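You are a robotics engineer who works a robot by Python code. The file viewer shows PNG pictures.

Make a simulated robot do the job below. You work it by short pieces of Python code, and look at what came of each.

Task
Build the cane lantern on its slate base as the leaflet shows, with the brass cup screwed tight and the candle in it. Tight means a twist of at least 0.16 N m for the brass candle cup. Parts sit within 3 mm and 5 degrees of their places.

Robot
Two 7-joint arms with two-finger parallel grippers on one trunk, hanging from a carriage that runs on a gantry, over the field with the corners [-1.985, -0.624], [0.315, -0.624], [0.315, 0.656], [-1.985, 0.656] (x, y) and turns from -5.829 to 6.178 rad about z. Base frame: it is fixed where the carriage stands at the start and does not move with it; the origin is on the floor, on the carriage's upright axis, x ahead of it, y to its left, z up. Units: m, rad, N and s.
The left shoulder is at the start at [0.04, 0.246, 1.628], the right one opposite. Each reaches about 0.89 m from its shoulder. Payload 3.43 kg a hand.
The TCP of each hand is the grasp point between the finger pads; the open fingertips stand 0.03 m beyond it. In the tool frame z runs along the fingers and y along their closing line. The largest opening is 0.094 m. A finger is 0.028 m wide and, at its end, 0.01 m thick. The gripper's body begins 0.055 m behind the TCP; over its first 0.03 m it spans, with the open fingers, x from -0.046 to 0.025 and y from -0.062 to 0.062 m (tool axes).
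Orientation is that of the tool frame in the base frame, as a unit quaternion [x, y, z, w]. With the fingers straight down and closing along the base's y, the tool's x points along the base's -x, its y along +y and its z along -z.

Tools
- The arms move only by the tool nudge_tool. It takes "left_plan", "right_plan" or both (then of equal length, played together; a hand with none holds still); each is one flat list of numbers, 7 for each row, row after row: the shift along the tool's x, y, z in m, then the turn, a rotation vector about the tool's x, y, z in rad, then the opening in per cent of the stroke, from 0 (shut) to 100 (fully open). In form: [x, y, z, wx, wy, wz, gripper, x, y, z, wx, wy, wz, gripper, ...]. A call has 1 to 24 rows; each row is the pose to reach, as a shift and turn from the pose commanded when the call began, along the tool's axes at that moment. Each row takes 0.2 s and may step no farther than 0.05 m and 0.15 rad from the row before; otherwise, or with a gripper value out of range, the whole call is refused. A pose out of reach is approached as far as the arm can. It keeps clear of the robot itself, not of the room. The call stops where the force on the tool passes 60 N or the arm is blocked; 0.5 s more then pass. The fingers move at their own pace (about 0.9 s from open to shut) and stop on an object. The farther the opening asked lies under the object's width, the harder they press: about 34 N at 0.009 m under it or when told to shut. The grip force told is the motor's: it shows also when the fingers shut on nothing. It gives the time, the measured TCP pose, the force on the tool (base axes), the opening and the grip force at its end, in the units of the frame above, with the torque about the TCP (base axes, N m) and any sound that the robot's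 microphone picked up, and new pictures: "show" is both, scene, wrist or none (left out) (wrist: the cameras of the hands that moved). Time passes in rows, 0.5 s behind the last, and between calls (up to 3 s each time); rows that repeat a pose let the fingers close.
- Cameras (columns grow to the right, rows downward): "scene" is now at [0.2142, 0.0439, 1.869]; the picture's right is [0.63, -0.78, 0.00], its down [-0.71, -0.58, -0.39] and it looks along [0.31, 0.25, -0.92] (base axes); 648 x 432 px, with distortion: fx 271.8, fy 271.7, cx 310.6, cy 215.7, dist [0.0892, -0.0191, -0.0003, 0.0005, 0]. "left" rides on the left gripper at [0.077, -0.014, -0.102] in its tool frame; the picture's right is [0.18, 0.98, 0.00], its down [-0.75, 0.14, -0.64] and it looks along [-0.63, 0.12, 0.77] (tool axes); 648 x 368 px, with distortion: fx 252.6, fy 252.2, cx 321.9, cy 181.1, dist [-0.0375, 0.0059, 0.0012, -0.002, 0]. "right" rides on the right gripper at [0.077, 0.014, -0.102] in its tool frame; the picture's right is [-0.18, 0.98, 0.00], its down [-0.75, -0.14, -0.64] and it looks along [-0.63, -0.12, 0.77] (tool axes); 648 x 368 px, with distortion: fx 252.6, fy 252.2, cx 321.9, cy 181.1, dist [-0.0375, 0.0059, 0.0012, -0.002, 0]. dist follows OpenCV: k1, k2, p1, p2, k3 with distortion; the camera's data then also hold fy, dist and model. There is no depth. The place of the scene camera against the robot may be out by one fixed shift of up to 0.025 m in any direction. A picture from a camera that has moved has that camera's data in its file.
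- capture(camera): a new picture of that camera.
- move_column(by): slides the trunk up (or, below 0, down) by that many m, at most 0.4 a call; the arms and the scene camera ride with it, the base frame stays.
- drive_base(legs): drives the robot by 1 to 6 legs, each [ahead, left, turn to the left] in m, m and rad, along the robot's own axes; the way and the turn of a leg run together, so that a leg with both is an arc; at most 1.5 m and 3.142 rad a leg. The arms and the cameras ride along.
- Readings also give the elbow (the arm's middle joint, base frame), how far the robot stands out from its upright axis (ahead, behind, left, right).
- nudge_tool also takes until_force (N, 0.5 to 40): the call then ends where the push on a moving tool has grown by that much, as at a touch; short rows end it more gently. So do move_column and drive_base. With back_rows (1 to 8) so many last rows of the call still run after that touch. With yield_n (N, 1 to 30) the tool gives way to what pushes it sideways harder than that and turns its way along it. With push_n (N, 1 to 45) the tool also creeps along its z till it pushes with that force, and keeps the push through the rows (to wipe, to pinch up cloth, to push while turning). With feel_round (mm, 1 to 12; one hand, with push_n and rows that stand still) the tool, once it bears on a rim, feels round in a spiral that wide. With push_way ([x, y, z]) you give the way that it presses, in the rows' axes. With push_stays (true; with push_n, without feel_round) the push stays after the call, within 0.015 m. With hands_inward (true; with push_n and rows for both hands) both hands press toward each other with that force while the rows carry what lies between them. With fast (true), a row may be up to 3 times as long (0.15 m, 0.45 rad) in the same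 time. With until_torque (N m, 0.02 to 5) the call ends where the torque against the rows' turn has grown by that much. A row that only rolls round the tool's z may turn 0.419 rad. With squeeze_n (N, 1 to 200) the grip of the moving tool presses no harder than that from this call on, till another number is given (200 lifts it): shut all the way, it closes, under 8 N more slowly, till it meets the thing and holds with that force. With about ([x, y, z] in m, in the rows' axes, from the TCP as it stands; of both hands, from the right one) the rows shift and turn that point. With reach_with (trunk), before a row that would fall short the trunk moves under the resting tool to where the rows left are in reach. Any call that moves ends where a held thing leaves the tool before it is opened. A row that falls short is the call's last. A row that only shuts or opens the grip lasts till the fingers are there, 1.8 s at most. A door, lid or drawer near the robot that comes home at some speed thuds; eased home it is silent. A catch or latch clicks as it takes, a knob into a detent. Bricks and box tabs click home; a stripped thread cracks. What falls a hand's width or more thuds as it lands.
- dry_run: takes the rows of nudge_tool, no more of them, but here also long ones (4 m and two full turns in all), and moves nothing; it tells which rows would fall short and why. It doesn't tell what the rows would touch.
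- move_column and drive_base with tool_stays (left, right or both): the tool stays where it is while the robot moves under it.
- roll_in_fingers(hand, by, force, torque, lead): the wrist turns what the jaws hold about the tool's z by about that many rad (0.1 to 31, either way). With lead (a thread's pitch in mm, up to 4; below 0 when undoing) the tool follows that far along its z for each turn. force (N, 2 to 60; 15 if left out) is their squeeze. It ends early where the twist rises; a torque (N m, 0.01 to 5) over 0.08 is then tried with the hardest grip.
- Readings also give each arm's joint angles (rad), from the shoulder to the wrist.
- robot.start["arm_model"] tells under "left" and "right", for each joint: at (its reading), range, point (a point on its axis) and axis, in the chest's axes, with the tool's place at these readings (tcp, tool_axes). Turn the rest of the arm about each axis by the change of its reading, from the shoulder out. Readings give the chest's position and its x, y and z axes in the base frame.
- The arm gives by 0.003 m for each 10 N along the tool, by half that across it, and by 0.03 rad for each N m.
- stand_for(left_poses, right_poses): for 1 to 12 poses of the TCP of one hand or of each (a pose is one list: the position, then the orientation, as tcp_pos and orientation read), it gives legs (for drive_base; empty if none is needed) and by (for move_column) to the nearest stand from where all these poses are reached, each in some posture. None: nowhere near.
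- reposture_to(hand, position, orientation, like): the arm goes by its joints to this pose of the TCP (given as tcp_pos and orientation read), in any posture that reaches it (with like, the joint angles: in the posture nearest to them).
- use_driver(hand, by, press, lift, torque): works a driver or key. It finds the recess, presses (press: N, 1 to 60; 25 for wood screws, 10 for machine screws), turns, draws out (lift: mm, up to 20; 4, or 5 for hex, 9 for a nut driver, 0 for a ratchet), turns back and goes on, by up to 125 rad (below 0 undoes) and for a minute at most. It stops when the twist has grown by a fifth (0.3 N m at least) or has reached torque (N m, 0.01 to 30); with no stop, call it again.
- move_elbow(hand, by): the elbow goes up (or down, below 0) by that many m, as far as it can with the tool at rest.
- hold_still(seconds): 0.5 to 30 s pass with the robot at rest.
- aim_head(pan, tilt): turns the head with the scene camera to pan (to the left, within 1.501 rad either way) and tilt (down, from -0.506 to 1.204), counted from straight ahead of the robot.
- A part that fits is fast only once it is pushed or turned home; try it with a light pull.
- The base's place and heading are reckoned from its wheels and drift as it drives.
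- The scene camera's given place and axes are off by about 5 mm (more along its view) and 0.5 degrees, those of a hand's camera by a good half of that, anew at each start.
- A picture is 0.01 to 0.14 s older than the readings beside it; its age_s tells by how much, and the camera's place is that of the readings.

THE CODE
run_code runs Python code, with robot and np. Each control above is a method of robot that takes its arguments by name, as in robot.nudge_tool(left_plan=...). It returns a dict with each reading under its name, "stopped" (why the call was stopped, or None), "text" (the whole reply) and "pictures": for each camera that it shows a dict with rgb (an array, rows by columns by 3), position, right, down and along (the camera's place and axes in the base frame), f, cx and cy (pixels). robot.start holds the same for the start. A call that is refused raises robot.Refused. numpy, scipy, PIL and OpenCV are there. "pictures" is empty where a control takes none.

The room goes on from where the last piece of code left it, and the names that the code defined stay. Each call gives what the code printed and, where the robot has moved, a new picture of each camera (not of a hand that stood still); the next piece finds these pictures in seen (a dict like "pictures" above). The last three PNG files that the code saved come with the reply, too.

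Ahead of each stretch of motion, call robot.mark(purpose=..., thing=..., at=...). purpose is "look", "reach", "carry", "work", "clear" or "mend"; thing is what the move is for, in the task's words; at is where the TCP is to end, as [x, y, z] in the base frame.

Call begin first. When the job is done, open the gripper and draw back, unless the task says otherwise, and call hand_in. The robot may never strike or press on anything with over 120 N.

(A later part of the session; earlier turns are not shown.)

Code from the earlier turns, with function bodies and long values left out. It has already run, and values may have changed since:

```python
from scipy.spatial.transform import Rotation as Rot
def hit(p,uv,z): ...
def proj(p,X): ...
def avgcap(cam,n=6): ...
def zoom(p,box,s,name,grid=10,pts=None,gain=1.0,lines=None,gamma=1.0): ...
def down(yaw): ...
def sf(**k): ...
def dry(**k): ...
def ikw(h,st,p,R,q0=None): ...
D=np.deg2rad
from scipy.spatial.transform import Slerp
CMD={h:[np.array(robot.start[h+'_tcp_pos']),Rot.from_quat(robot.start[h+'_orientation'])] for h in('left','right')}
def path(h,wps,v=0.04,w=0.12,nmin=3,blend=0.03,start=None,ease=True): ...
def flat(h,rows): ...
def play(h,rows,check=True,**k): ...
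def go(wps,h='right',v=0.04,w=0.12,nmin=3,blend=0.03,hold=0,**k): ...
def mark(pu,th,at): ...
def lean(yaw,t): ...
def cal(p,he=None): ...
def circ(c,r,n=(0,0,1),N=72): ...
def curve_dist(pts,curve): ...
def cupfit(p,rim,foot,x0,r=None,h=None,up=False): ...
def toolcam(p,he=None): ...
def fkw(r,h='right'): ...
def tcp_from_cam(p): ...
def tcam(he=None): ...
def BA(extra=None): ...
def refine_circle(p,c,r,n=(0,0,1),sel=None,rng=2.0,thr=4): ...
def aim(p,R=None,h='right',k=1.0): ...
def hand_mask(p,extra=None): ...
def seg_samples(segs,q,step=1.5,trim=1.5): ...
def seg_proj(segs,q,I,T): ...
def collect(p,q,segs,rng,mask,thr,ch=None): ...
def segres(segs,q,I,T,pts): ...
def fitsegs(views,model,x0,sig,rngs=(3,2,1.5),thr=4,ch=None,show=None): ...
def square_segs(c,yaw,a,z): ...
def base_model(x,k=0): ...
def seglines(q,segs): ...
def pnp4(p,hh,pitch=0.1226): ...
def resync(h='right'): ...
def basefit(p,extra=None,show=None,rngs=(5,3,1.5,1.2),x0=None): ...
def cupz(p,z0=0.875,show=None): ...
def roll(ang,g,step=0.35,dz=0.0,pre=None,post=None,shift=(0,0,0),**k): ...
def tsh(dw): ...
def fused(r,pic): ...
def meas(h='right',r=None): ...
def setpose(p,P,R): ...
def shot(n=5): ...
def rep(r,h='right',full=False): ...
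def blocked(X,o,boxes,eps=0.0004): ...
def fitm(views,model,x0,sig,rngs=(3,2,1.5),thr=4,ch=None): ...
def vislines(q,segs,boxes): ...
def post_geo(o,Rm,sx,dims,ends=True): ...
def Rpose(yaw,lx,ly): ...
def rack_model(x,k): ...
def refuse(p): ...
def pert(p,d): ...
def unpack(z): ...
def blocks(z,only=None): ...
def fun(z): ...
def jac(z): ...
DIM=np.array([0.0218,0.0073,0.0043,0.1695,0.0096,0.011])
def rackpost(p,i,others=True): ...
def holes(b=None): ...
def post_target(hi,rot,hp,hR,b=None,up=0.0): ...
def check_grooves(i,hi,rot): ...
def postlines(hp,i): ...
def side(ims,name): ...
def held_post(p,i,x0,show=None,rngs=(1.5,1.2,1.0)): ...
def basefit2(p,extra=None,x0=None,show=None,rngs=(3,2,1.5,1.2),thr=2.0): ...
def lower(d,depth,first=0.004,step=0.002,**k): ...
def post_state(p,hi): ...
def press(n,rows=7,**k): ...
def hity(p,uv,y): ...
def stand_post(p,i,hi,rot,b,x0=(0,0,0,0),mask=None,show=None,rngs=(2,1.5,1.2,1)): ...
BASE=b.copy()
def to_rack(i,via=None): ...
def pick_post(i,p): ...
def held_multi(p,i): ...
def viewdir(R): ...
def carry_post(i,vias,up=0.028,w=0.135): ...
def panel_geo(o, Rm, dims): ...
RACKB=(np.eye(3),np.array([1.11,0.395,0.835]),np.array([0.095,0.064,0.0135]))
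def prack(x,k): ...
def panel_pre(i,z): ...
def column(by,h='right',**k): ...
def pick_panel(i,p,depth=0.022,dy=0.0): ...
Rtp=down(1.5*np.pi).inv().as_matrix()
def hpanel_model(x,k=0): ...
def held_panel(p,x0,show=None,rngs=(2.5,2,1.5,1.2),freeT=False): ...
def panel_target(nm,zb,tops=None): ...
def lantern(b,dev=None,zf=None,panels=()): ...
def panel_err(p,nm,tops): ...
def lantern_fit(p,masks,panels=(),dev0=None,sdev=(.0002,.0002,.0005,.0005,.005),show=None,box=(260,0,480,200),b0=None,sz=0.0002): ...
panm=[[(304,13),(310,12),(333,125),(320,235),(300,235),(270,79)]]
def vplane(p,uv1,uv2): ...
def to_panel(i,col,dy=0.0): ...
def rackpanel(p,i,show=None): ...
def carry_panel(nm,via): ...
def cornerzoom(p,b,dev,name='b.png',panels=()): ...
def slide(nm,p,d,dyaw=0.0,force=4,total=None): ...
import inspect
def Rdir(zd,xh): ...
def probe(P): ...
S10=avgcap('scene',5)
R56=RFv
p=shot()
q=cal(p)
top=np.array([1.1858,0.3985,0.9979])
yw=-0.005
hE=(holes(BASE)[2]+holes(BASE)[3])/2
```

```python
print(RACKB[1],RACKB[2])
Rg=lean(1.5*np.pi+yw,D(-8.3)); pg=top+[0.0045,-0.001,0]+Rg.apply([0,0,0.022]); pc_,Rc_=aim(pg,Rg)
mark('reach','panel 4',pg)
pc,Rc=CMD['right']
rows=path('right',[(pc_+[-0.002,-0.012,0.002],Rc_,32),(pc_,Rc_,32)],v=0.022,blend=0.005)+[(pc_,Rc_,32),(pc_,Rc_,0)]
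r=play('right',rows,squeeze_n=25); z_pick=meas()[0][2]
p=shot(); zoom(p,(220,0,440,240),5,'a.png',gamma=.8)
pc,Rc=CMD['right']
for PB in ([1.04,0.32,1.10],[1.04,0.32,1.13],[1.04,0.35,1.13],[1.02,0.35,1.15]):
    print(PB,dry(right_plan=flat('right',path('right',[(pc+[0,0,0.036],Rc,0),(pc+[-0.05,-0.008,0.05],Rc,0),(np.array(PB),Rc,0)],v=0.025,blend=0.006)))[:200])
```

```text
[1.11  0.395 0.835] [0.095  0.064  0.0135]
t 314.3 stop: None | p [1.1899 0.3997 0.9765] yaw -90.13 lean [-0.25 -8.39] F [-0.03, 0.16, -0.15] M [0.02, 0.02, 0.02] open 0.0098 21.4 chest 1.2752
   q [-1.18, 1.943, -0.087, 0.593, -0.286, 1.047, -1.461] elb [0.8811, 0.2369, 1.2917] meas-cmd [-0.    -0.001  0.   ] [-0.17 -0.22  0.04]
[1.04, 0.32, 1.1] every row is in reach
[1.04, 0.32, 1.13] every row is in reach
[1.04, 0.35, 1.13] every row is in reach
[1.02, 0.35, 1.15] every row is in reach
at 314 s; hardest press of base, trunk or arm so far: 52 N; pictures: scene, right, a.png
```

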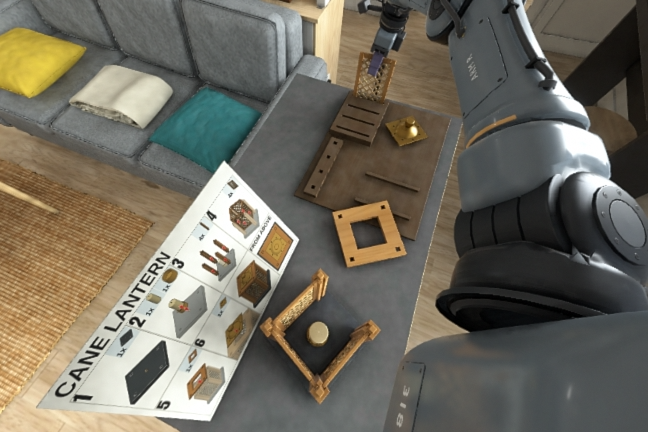

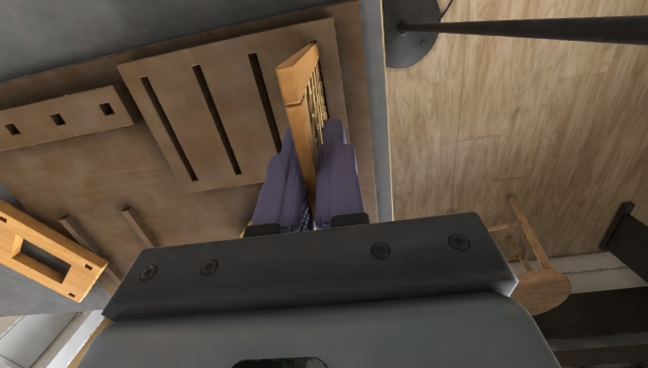

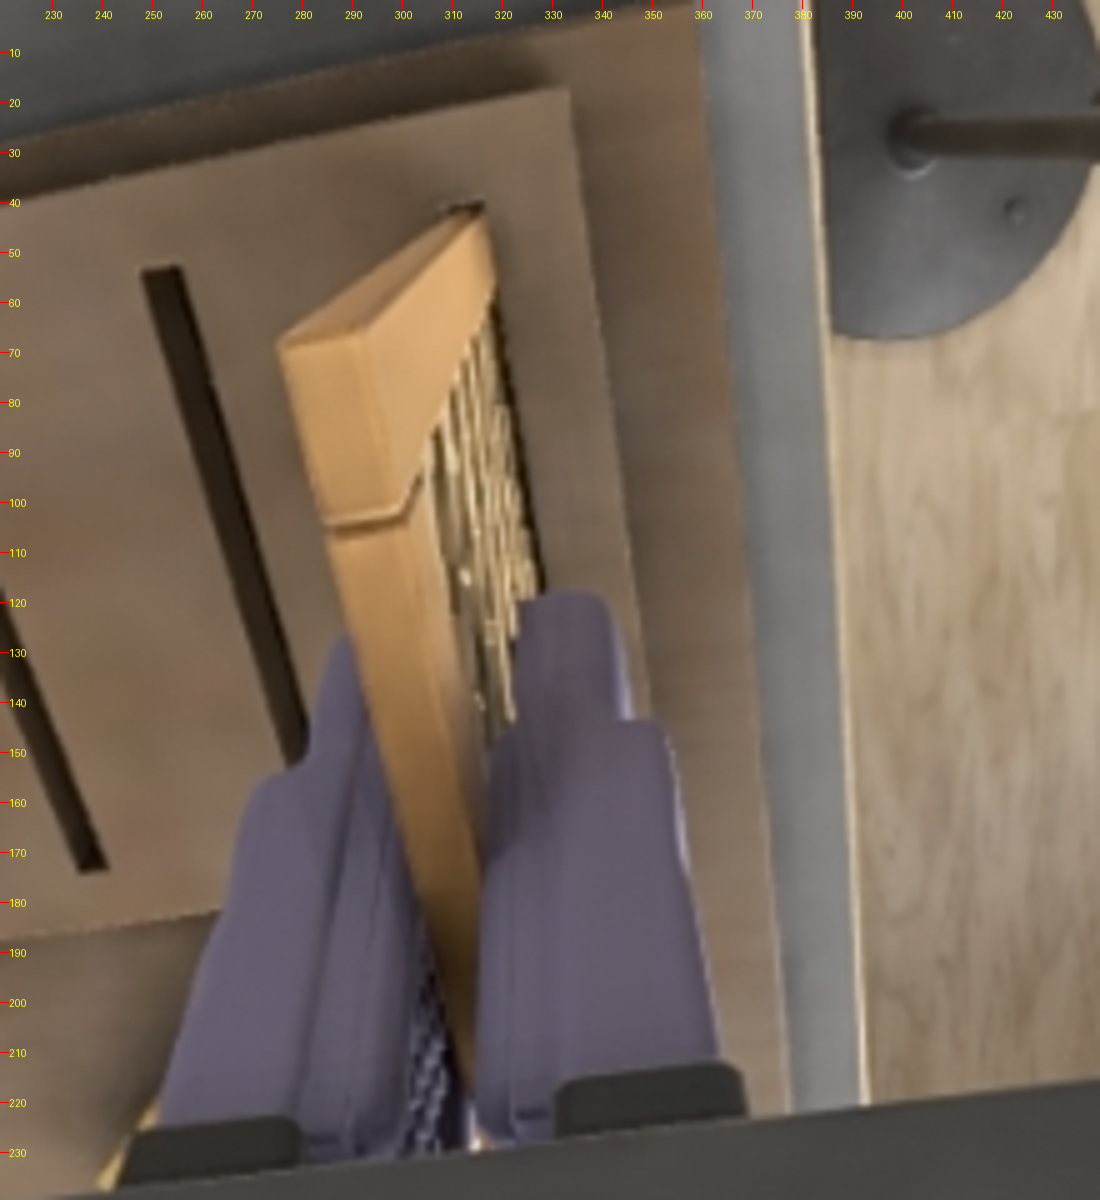

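```python
pick4=meas()
mark('carry','panel 4',np.r_[hE[:2],0.995])
r=go([(pc+[0,0,0.036],Rc,0),(pc+[-0.05,-0.008,0.05],Rc,0),(np.array([1.03,0.33,1.135]),Rc,0)],v=0.025,blend=0.006)
if not r['stopped']:
    r=column(0.35,tool_stays='right'); resync()
p=shot()
P,R=pick4; o=R.inv().apply(np.array([P[0],0.3985,0.9985])-P); print(o)
Rl=Rtp.T@(R.inv()*Rot.from_euler('z',-0.003)).as_matrix(); print(Rot.from_matrix(Rl).as_rotvec())
rv=Rot.from_matrix(Rl).as_rotvec()
hx,hRp,hb=held_panel(p,[o[0],0.0003,o[2],0,0,-rv[0]],'a.png')
```

```text
t 317.4 stop: None | p [1.0299 0.3286 1.1343] yaw -90.48 lean [-0.25 -8.47] F [-0.8, -0.5, -1.0] M [0.04, 0.0, -0.01] open 0.0098 21.8 chest 1.2759
   q [0.129, 2.414, -0.935, 1.696, -0.539, 0.737, -1.463] elb [0.8023, 0.1052, 1.5115] meas-cmd [-0.0001 -0.0014 -0.0007] [-0.09 -0.17 -0.31]
t 323.3 stop: None | p [1.0301 0.3287 1.1347] yaw -90.25 lean [-0.2  -8.26] F [-0.2, 0.1, -0.7] M [-0.03, -0.02, -0.02] open 0.0098 21.9 chest 1.6229
   q [-0.096, 1.599, -0.822, 1.319, -0.524, 0.246, -1.702] elb [0.9018, 0.1315, 1.6088] meas-cmd [ 0.0001 -0.0013 -0.0003] [-0.3  -0.16 -0.07]
[ 0.002   0.0001 -0.0219]
[-0.147   0.0039 -0.0008]
held panel top [ 0.0021  0.0002 -0.022 ] [-0.1421 -0.0797  8.2875] T 0.005741255382510551 bottom [-0.0223  0.0004  0.1453] 95 125
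at 323 s; hardest press of base, trunk or arm so far: 52 N; pictures: scene, right, left, a.png
```

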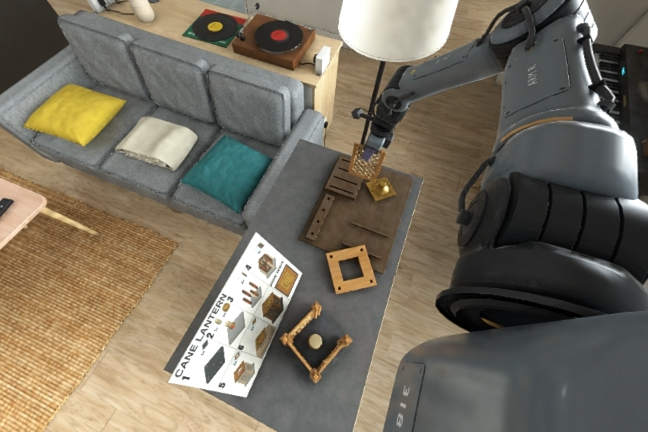

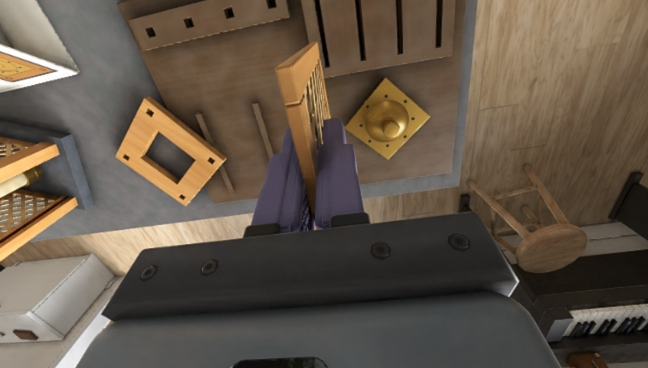

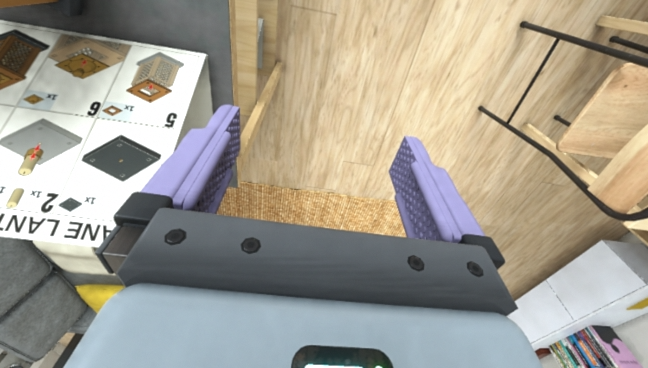

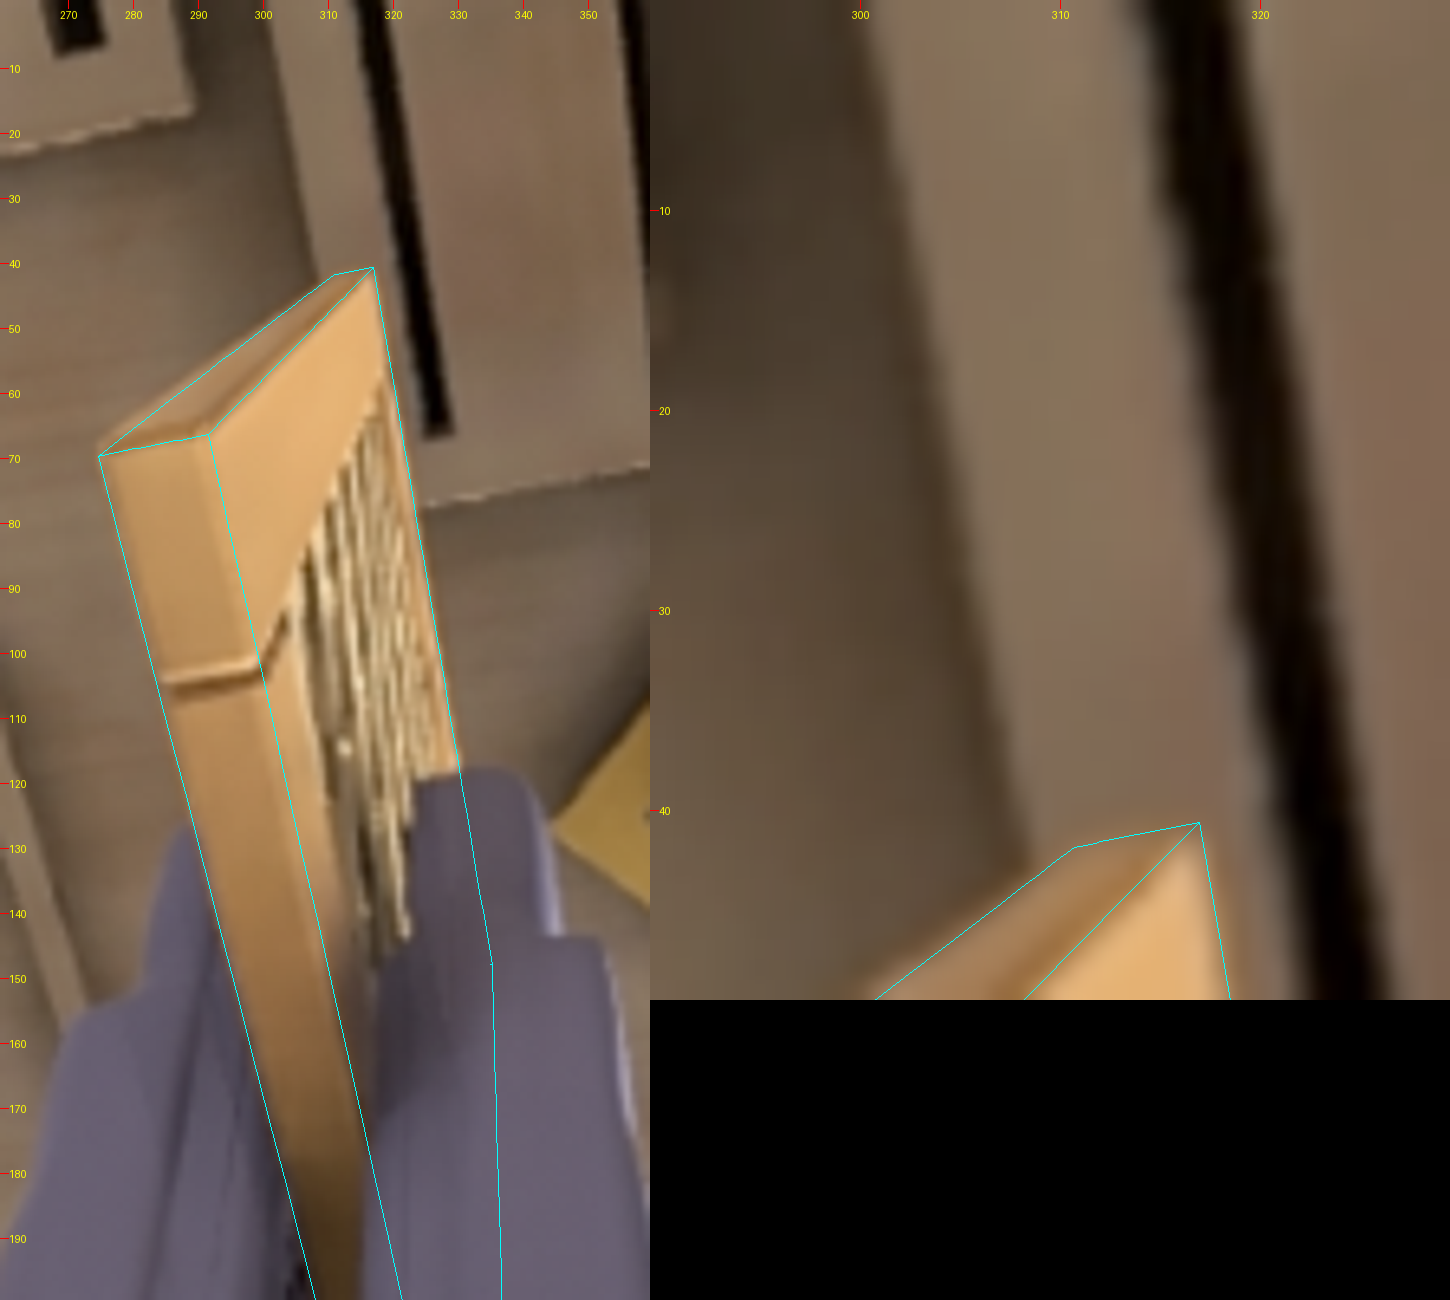

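```python
R58=p
pt,Rt=panel_target('E',1.0315); pe,Re=aim(pt,Rt); pc,Rc=CMD['right']; sl=Slerp([0,1],Rot.concatenate([Rc,Re])); print(pt)
wps=[(np.r_[0.72,0.27,pe[2]+0.010],sl(0.7),0),(pe+[0.03,-0.008,0.008],Re,0),(pe,Re,0)]
rows=path('right',wps,0.042,0.12,3,0.02); print(len(rows))
t=dry(right_plan=flat('right',rows+[(pe-[0,0,z],Re,0) for z in (0.04,0.08,0.12,0.16,0.19)])); print(t)
if t=='every row is in reach':
    r=play('right',rows)
    panm4=[[(310,41),(318,40),(335,130),(320,235),(300,235),(274,68)]]
    p=shot(); b,dev,tops=lantern_fit(p,panm4,panels=('W','S','N'),show='a.png',box=(200,0,420,200)); m=panel_err(p,'E',tops)
    side([zoom(p,(290,20,340,60),18,'t.png',gamma=.8,lines=vislines(cal(p),*lantern(b,dev,panels=('W','S','N')))+vislines(tcam(),*hpanel_model(hx))),zoom(p,(290,20,340,60),18,'t.png',gamma=.8)],'b.png')
```

```text
[0.4905 0.2481 1.1785]
16
every row is in reach
t 327.9 stop: None | p [0.4911 0.2485 1.1785] yaw -113.01 lean [-3.06 -7.62] F [-0.1, -0.2, -0.7] M [-0.01, -0.01, 0.0] open 0.0098 22.0 chest 1.624
   q [1.258, 0.387, -2.243, 2.445, -1.419, -0.876, 0.963] elb [0.6711, 0.4173, 1.5063] meas-cmd [0.0006 0.0003 0.    ] [-0.01  0.09  0.05]
lantern [ 0.4343  0.2707  0.8452 -0.4077] 573 929 top dev mm [[-0.1, 0.1], [-0.1, 0.0], [-0.3, 0.3], [-0.0, 0.5]] twist [ 0.7 -2.7 -0.2  1.5]
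posts in panel frame (along, across) mm [[60.6, 0.2], [-61.8, -0.1]] mid-bottom [-0.0002 -0.0006 -0.0154] panel lean [0.09 0.01]
at 328 s; hardest press of base, trunk or arm so far: 52 N; pictures: scene, right, a.png, b.png
```

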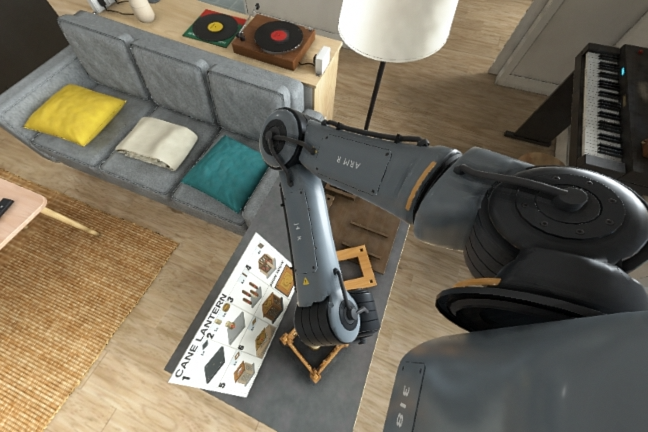

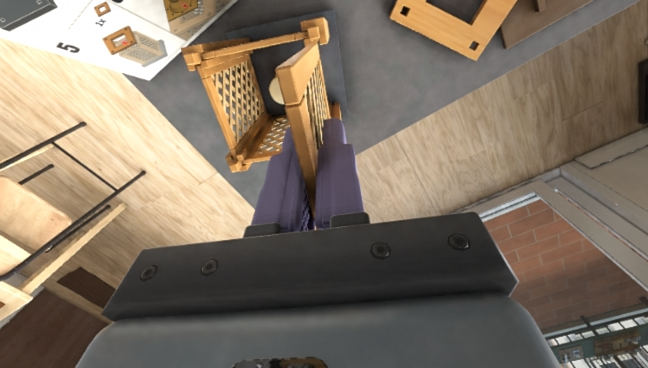

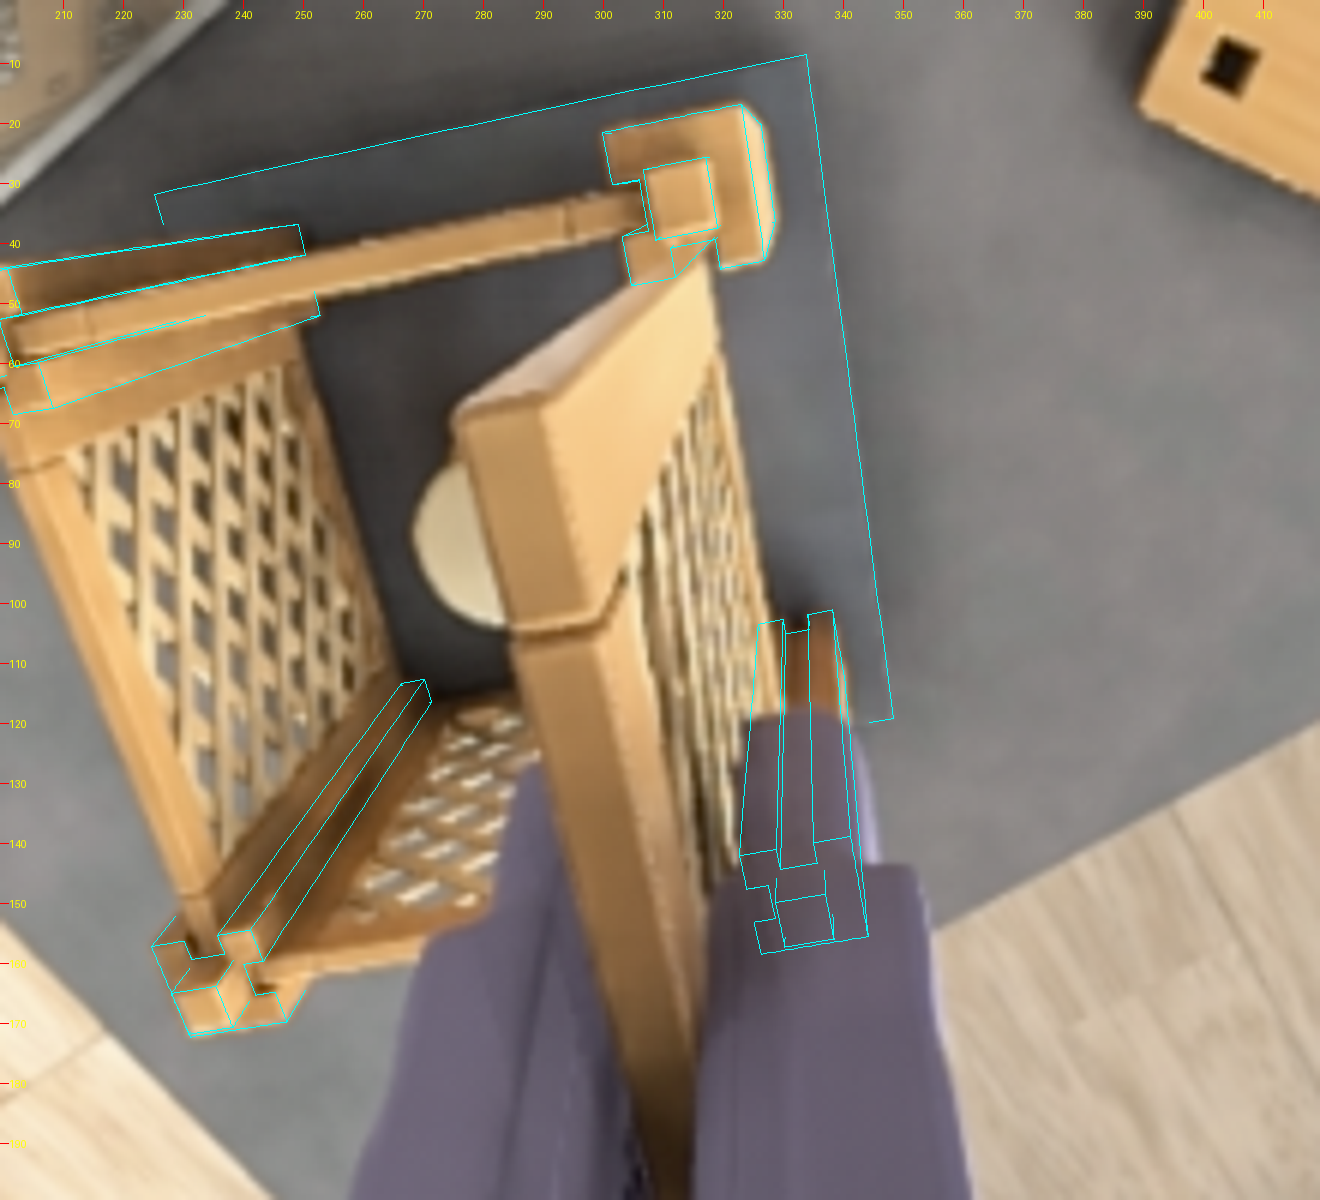

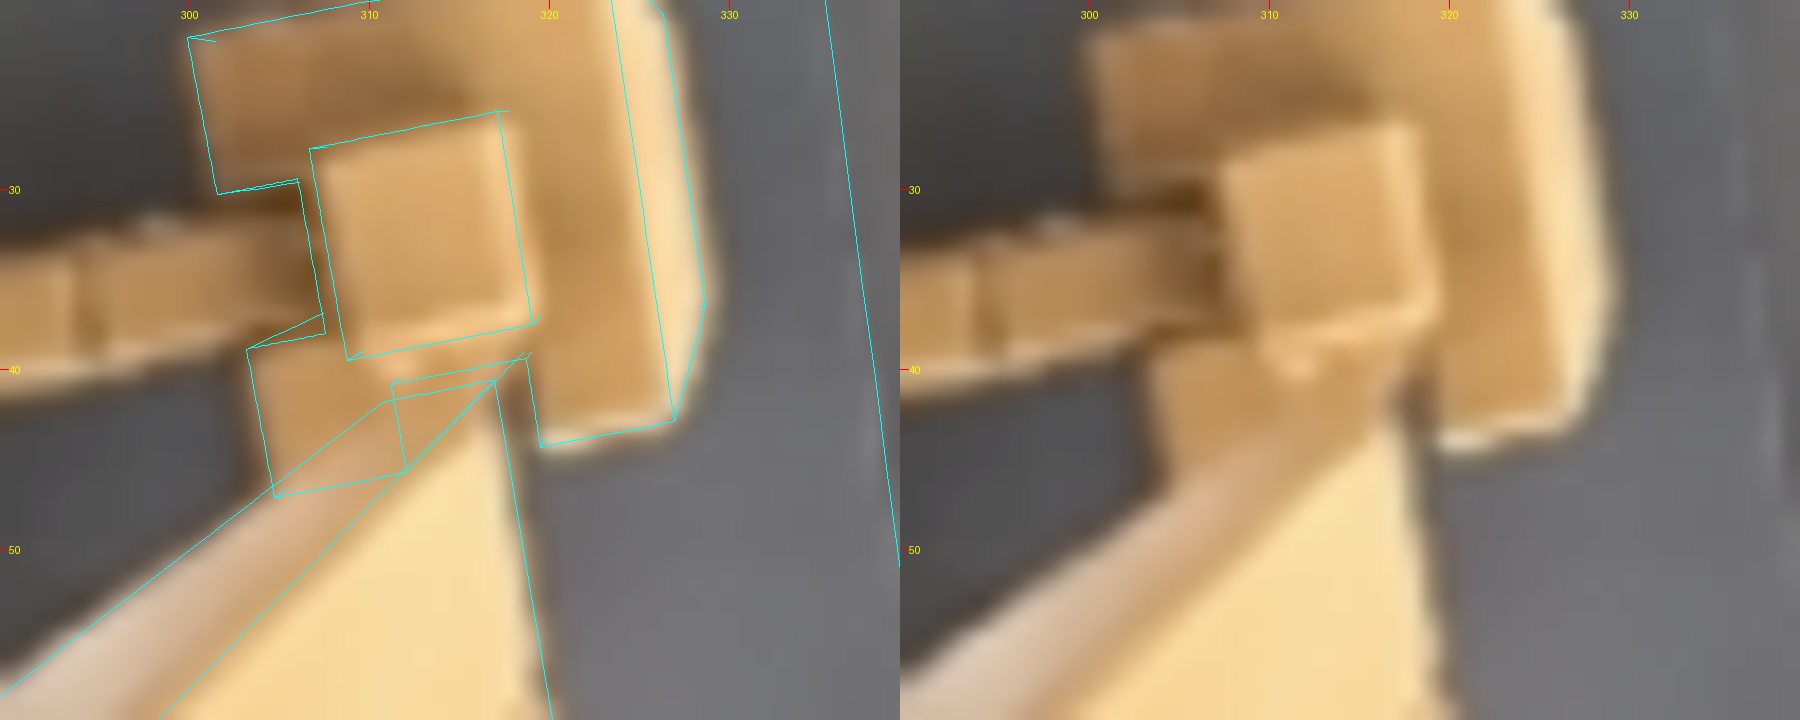

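```python
R59=p; b59,dev59=b,dev
mark('carry','panel 4',panel_target('E',0.8462)[0])
r=slide('E',p,m,dyaw=0.0,total=0.189); print('rise from pick',meas()[0][2]-z_pick)
p=shot(); zoom(p,(220,0,440,240),5,'a.png',gamma=.8)
```

```text
t 337.2 stop: stopped in row 23 (right hand): the force on the tool changed by as much as was asked; the commanded pose now lies on the row's line, as far along as the tool got | p [0.4904 0.2481 0.9933] yaw -112.97 lean [-3.06 -7.68] F [0.7, -0.5, 0.4] M [0.05, -0.04, 0.01] open 0.0098 22.3 chest 1.624
   q [0.846, 0.572, -2.234, 1.869, -0.553, -0.991, -0.159] elb [0.729, 0.3307, 1.4107] meas-cmd [0.0001 0.0006 0.0038] [0.05 0.09 0.09]
rise from pick 0.01678737483905235
at 337 s; hardest press of base, trunk or arm so far: 52 N; pictures: scene, right, a.png
```

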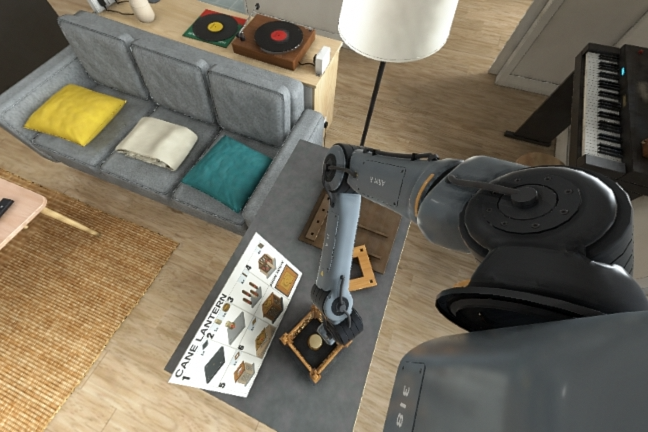

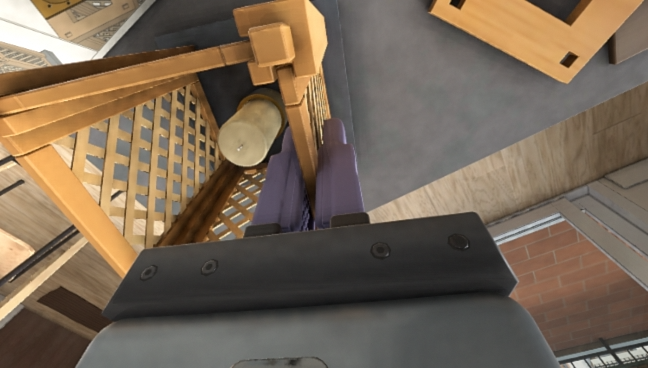

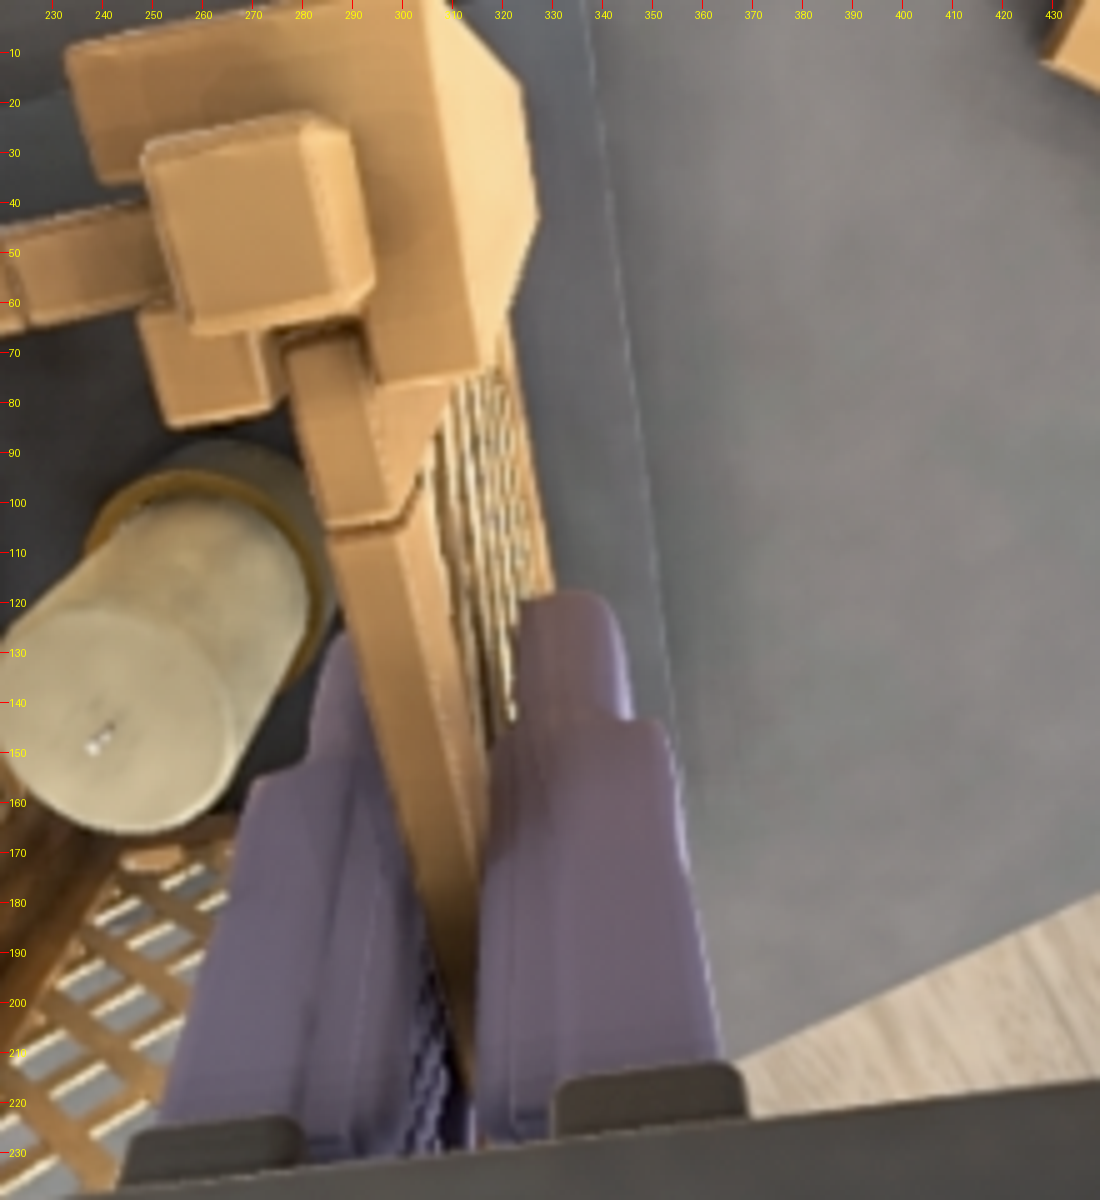

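```python
R60=p
L10=avgcap('left',6)
side([zoom(L10,(60,40,200,140),7,'t.png'),zoom(L10,(0,30,130,130),7,'t.png')],'a.png')
side([zoom(S10,(320,190,420,280),9,'t.png',gamma=.9),zoom(R56,(80,50,215,190),6,'t.png',gamma=.9)],'b.png')
side([zoom(R58,(110,90,235,210),7,'t.png',gamma=.9),zoom(R60,(420,0,648,100),4,'t.png',gamma=.9)],'c.png')
print(DIM, BASE)
```

```text
[0.0218 0.0073 0.0043 0.1694 0.0096 0.011 ] [ 0.4339  0.2712  0.8452 -0.4049  0.1226  0.0107  0.1703]
at 337 s; hardest press of base, trunk or arm so far: 52 N; pictures: a.png, b.png, c.png
```

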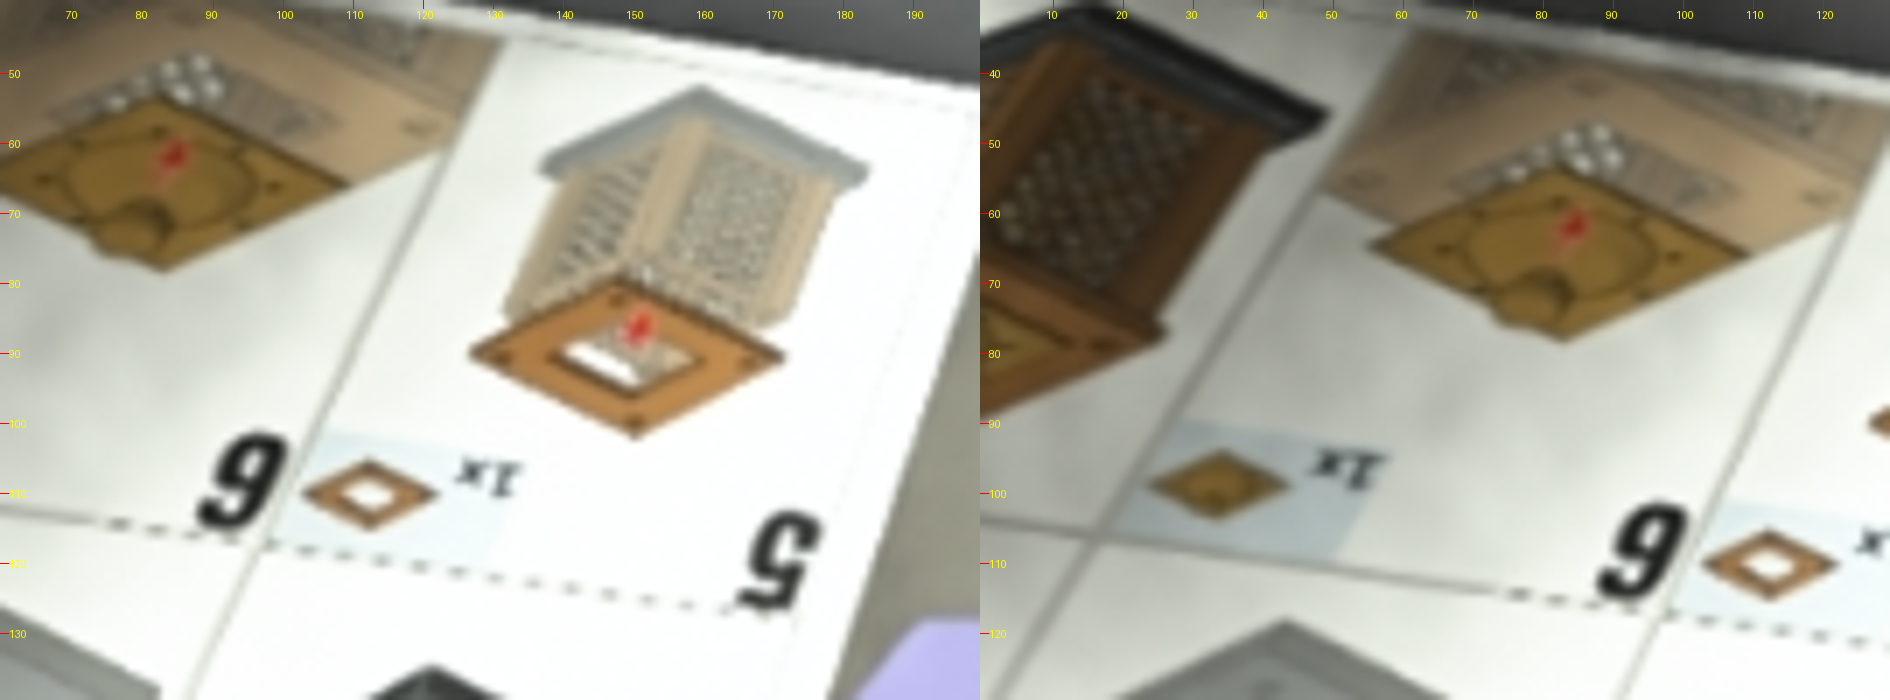

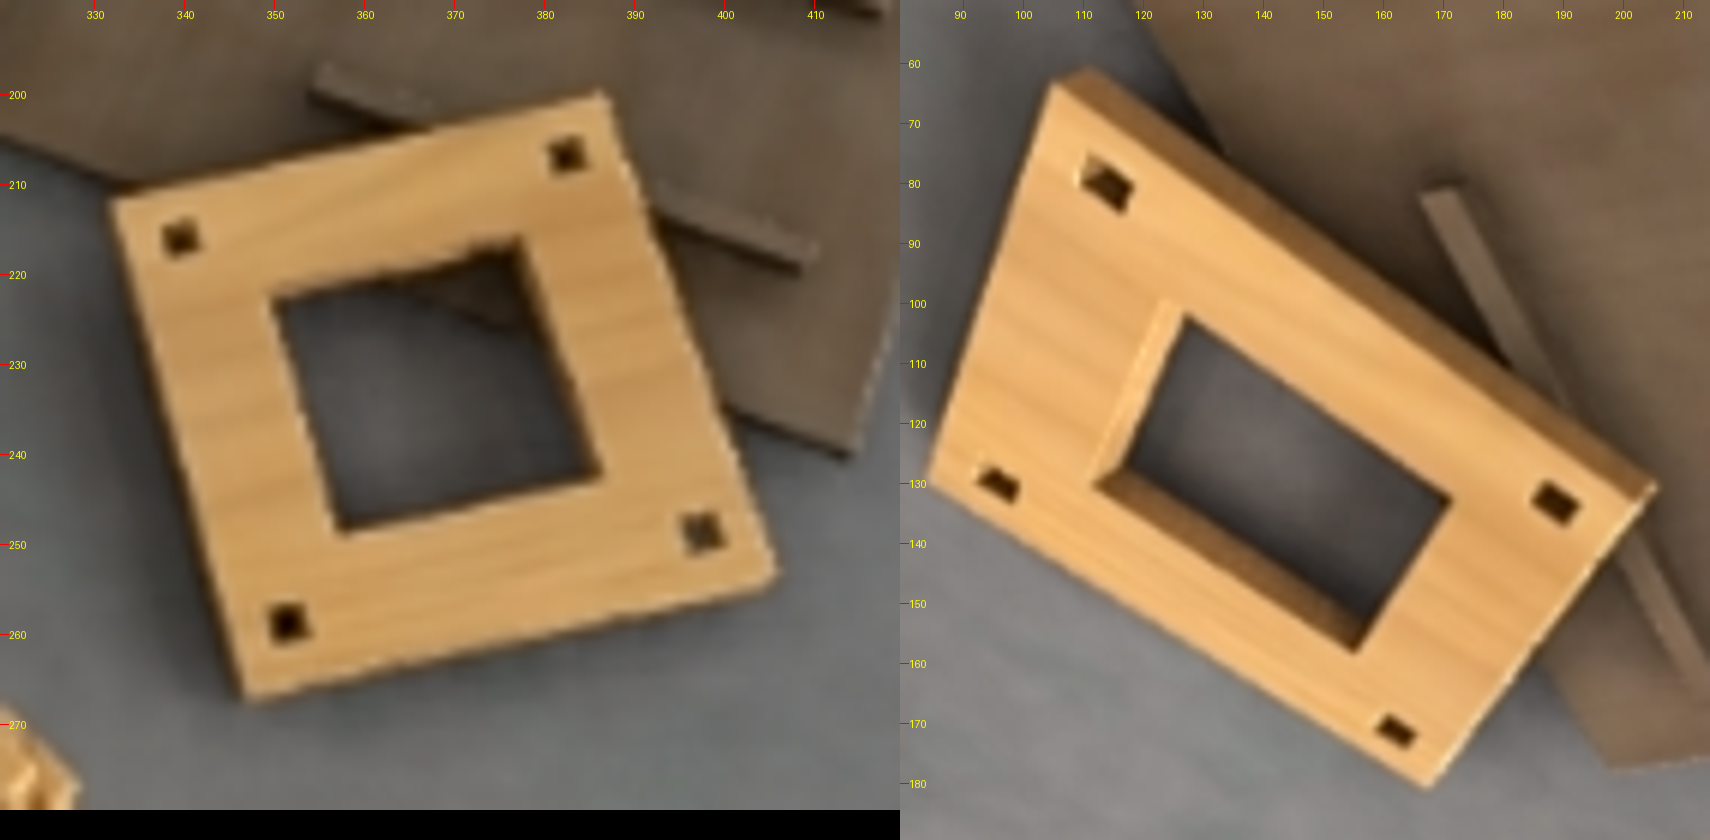

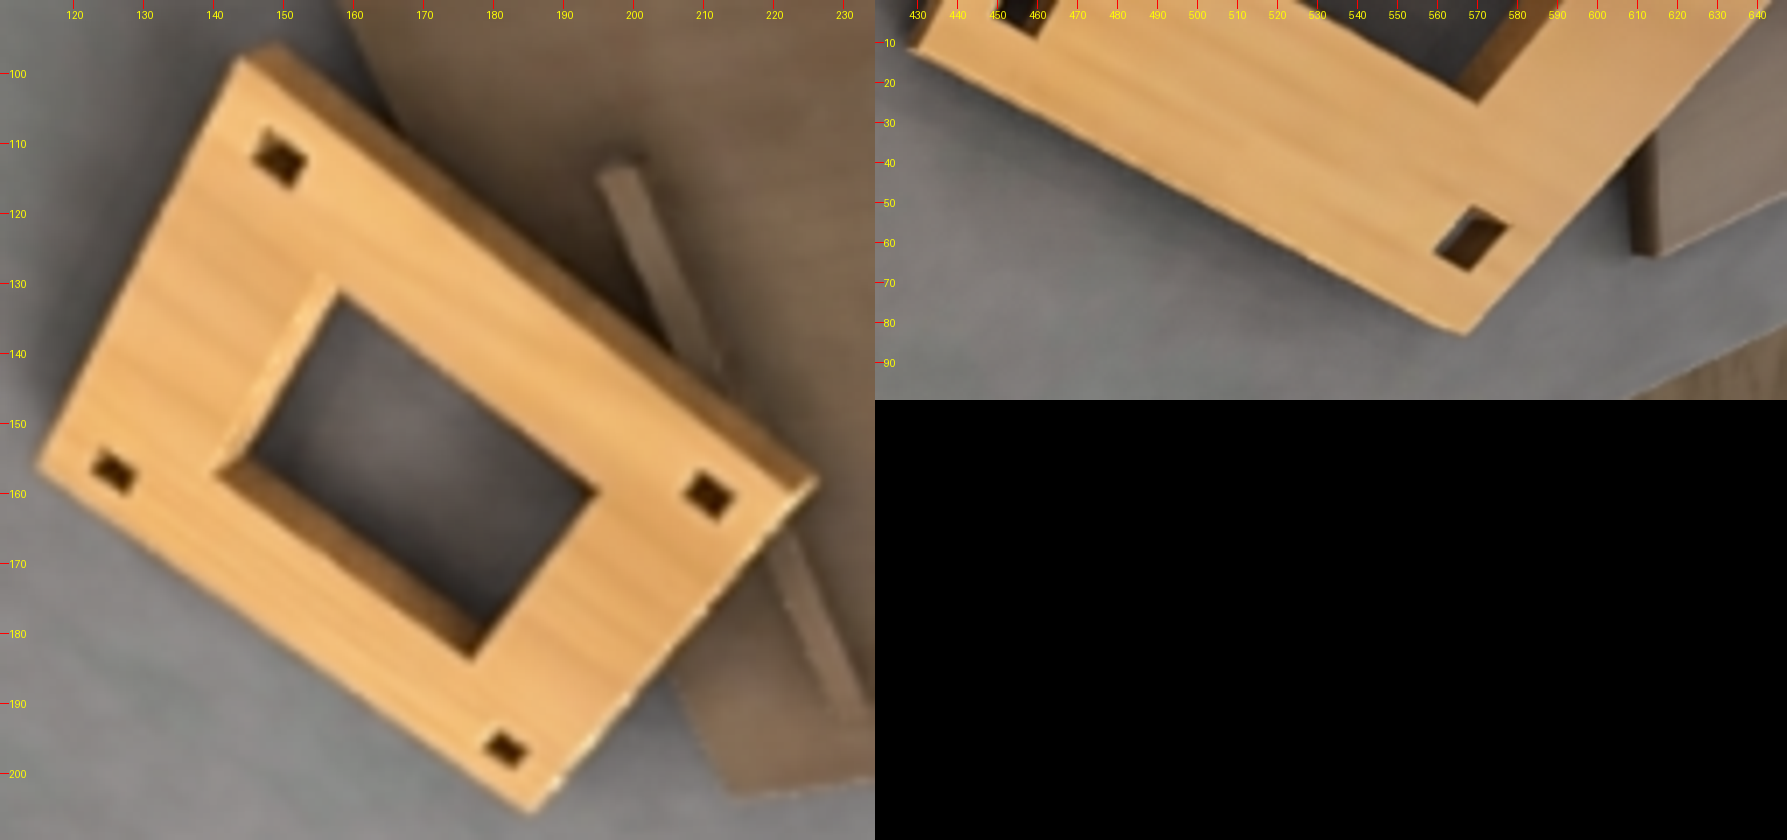

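```python
def frame_geo(o,Rm,dm,holes_=True,bottom=True):
    # origin: middle of the top face; dm = outer, inner, thickness, pitch, hole
    A,I,T,P_,Hs=dm; Tf=lambda a,b,c:o+Rm@np.array([a,b,c]); S=[]; cs=[(-1,-1),(1,-1),(1,1),(-1,1)]
    def sqr(cx,cy,a,z): return [(Tf(cx+cs[i][0]*a/2,cy+cs[i][1]*a/2,z),Tf(cx+cs[(i+1)%4][0]*a/2,cy+cs[(i+1)%4][1]*a/2,z)) for i in range(4)]
    S+=sqr(0,0,A,0)+sqr(0,0,I,0)
    if bottom: S+=sqr(0,0,A,-T)+sqr(0,0,I,-T)
    if holes_:
        for sx,sy in cs: S+=sqr(sx*P_/2,sy*P_/2,Hs,0)*2
    w=(A-I)/4; c=(A+I)/4
    B=[(Rm,Tf(s*c,0,-T/2),np.array([w,A/2,T/2])) for s in(-1,1)]+[(Rm,Tf(0,s*c,-T/2),np.array([A/2,w,T/2])) for s in(-1,1)]
    return S,B
F0=np.array([[0.635,0.258,0.834],[0.734,0.329,0.843],[0.805,0.230,0.849],[0.707,0.159,0.839]])
ex=(F0[1]-F0[0]+F0[2]-F0[3]); ey=(F0[0]-F0[3]+F0[1]-F0[2]); n=np.cross(ex,ey); n/=np.linalg.norm(n); print(n)
fx0=np.r_[F0.mean(0),np.arctan2(ex[1],ex[0]),n[0],n[1],0.155,0.075,0.012,0.1226,0.0106]
cand={k:globals()[k] for k in ['R2','R3','R39','R40','R53','R55','R56','R58','R59','R60','p3view']}
for k,p_ in cand.items():
    print(k,np.round(proj(cal(p_),F0)).tolist(),np.round(p_['position'],3))
def fmodel(x,k=0): return frame_geo(x[:3],Rpose(*x[3:6]),x[6:11])
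names=['R2','R3','R39','R40','R53','R55','R56','R58','R59','R60']
def fm2(x,k): 
    y=x[:11].copy(); y[:3]+=x[11+3*k:14+3*k]; return fmodel(y)
vw=[(cand[k],cal(cand[k]),hand_mask(cand[k])) for k in names]
x,inf=fitm(vw,fm2,np.r_[fx0,np.zeros(3*len(vw))],np.r_[[.003]*3,.02,.02,.02,.003,.003,.003,.0005,.001,np.tile([.001,.001,.0007],len(vw))],rngs=(3,2,1.5,1.2),thr=6)
FX=x[:11]; print(np.round(FX,4),np.round(inf['sd'][:11],4),inf['n'],inf['med']); print(np.round(x[11:].reshape(-1,3)*1000,1))
ims=[]
for k in (0,1,4,5,7,8):
    p_=vw[k][0]; uv=proj(vw[k][1],F0); c=uv.mean(0); s=max(np.ptp(uv,axis=0))*0.72
    ims.append(zoom(p_,(int(max(0,c[0]-s)),int(max(0,c[1]-s)),int(min(648,c[0]+s)),int(c[1]+s)),300/s,'t.png',lines=vislines(vw[k][1],*fm2(x,k))))
side(ims[:3],'a.png'); side(ims[3:],'b.png')
```

```text
[-0.0894 -0.0092  0.996 ]
R2 [[203.0, 109.0], [169.0, 161.0], [88.0, 119.0], [115.0, 52.0]] [0.432 0.138 1.193]
R3 [[163.0, 156.0], [126.0, 216.0], [10.0, 169.0], [30.0, 86.0]] [0.432 0.137 1.067]
R39 [[211.0, 91.0], [200.0, 173.0], [103.0, 149.0], [91.0, 54.0]] [0.472 0.238 1.124]
R40 [[205.0, 102.0], [196.0, 186.0], [93.0, 163.0], [77.0, 64.0]] [0.472 0.237 1.098]
R53 [[405.0, 128.0], [457.0, 149.0], [423.0, 192.0], [377.0, 175.0]] [0.346 0.256 1.283]
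R55 [[96.0, 129.0], [114.0, 79.0], [189.0, 132.0], [164.0, 170.0]] [1.055 0.391 1.216]
R56 [[96.0, 129.0], [114.0, 79.0], [189.0, 131.0], [163.0, 169.0]] [1.055 0.39  1.215]
R58 [[126.0, 156.0], [149.0, 111.0], [211.0, 158.0], [183.0, 194.0]] [1.044 0.39  1.247]
R59 [[404.0, 9.0], [454.0, -97.0], [534.0, -51.0], [473.0, 43.0]] [0.528 0.3   1.29 ]
R60 [[457.0, -3.0], [586.0, -233.0], [733.0, -133.0], [567.0, 55.0]] [0.527 0.299 1.105]
p3view [[68.0, 195.0], [78.0, 158.0], [153.0, 200.0], [135.0, 227.0]] [1.151 0.472 1.159]
[ 0.7195  0.2422  0.8433  0.6165 -0.0946 -0.0011  0.1565  0.0801  0.0124  0.1223  0.0111] [0.0004 0.0004 0.0005 0.0003 0.0005 0.0004 0.0002 0.0001 0.     0.0001 0.    ] 4077 0.10243081135536199
[[ 0.6 -0.1  0.2]
 [ 0.1 -0.  -0.4]
 [-0.1 -0.5 -0.5]
 [ 0.3 -0.4 -0.4]
 [ 0.8  0.6  0.6]
 [-0.4  1.  -0.5]
 [ 0.  -0.1  0.1]
 [-0.1 -0.7  0.1]
 [-0.  -1.1  0.2]
 [-4.9  5.7  0.5]]
at 337 s; hardest press of base, trunk or arm so far: 52 N; pictures: a.png, b.png
```

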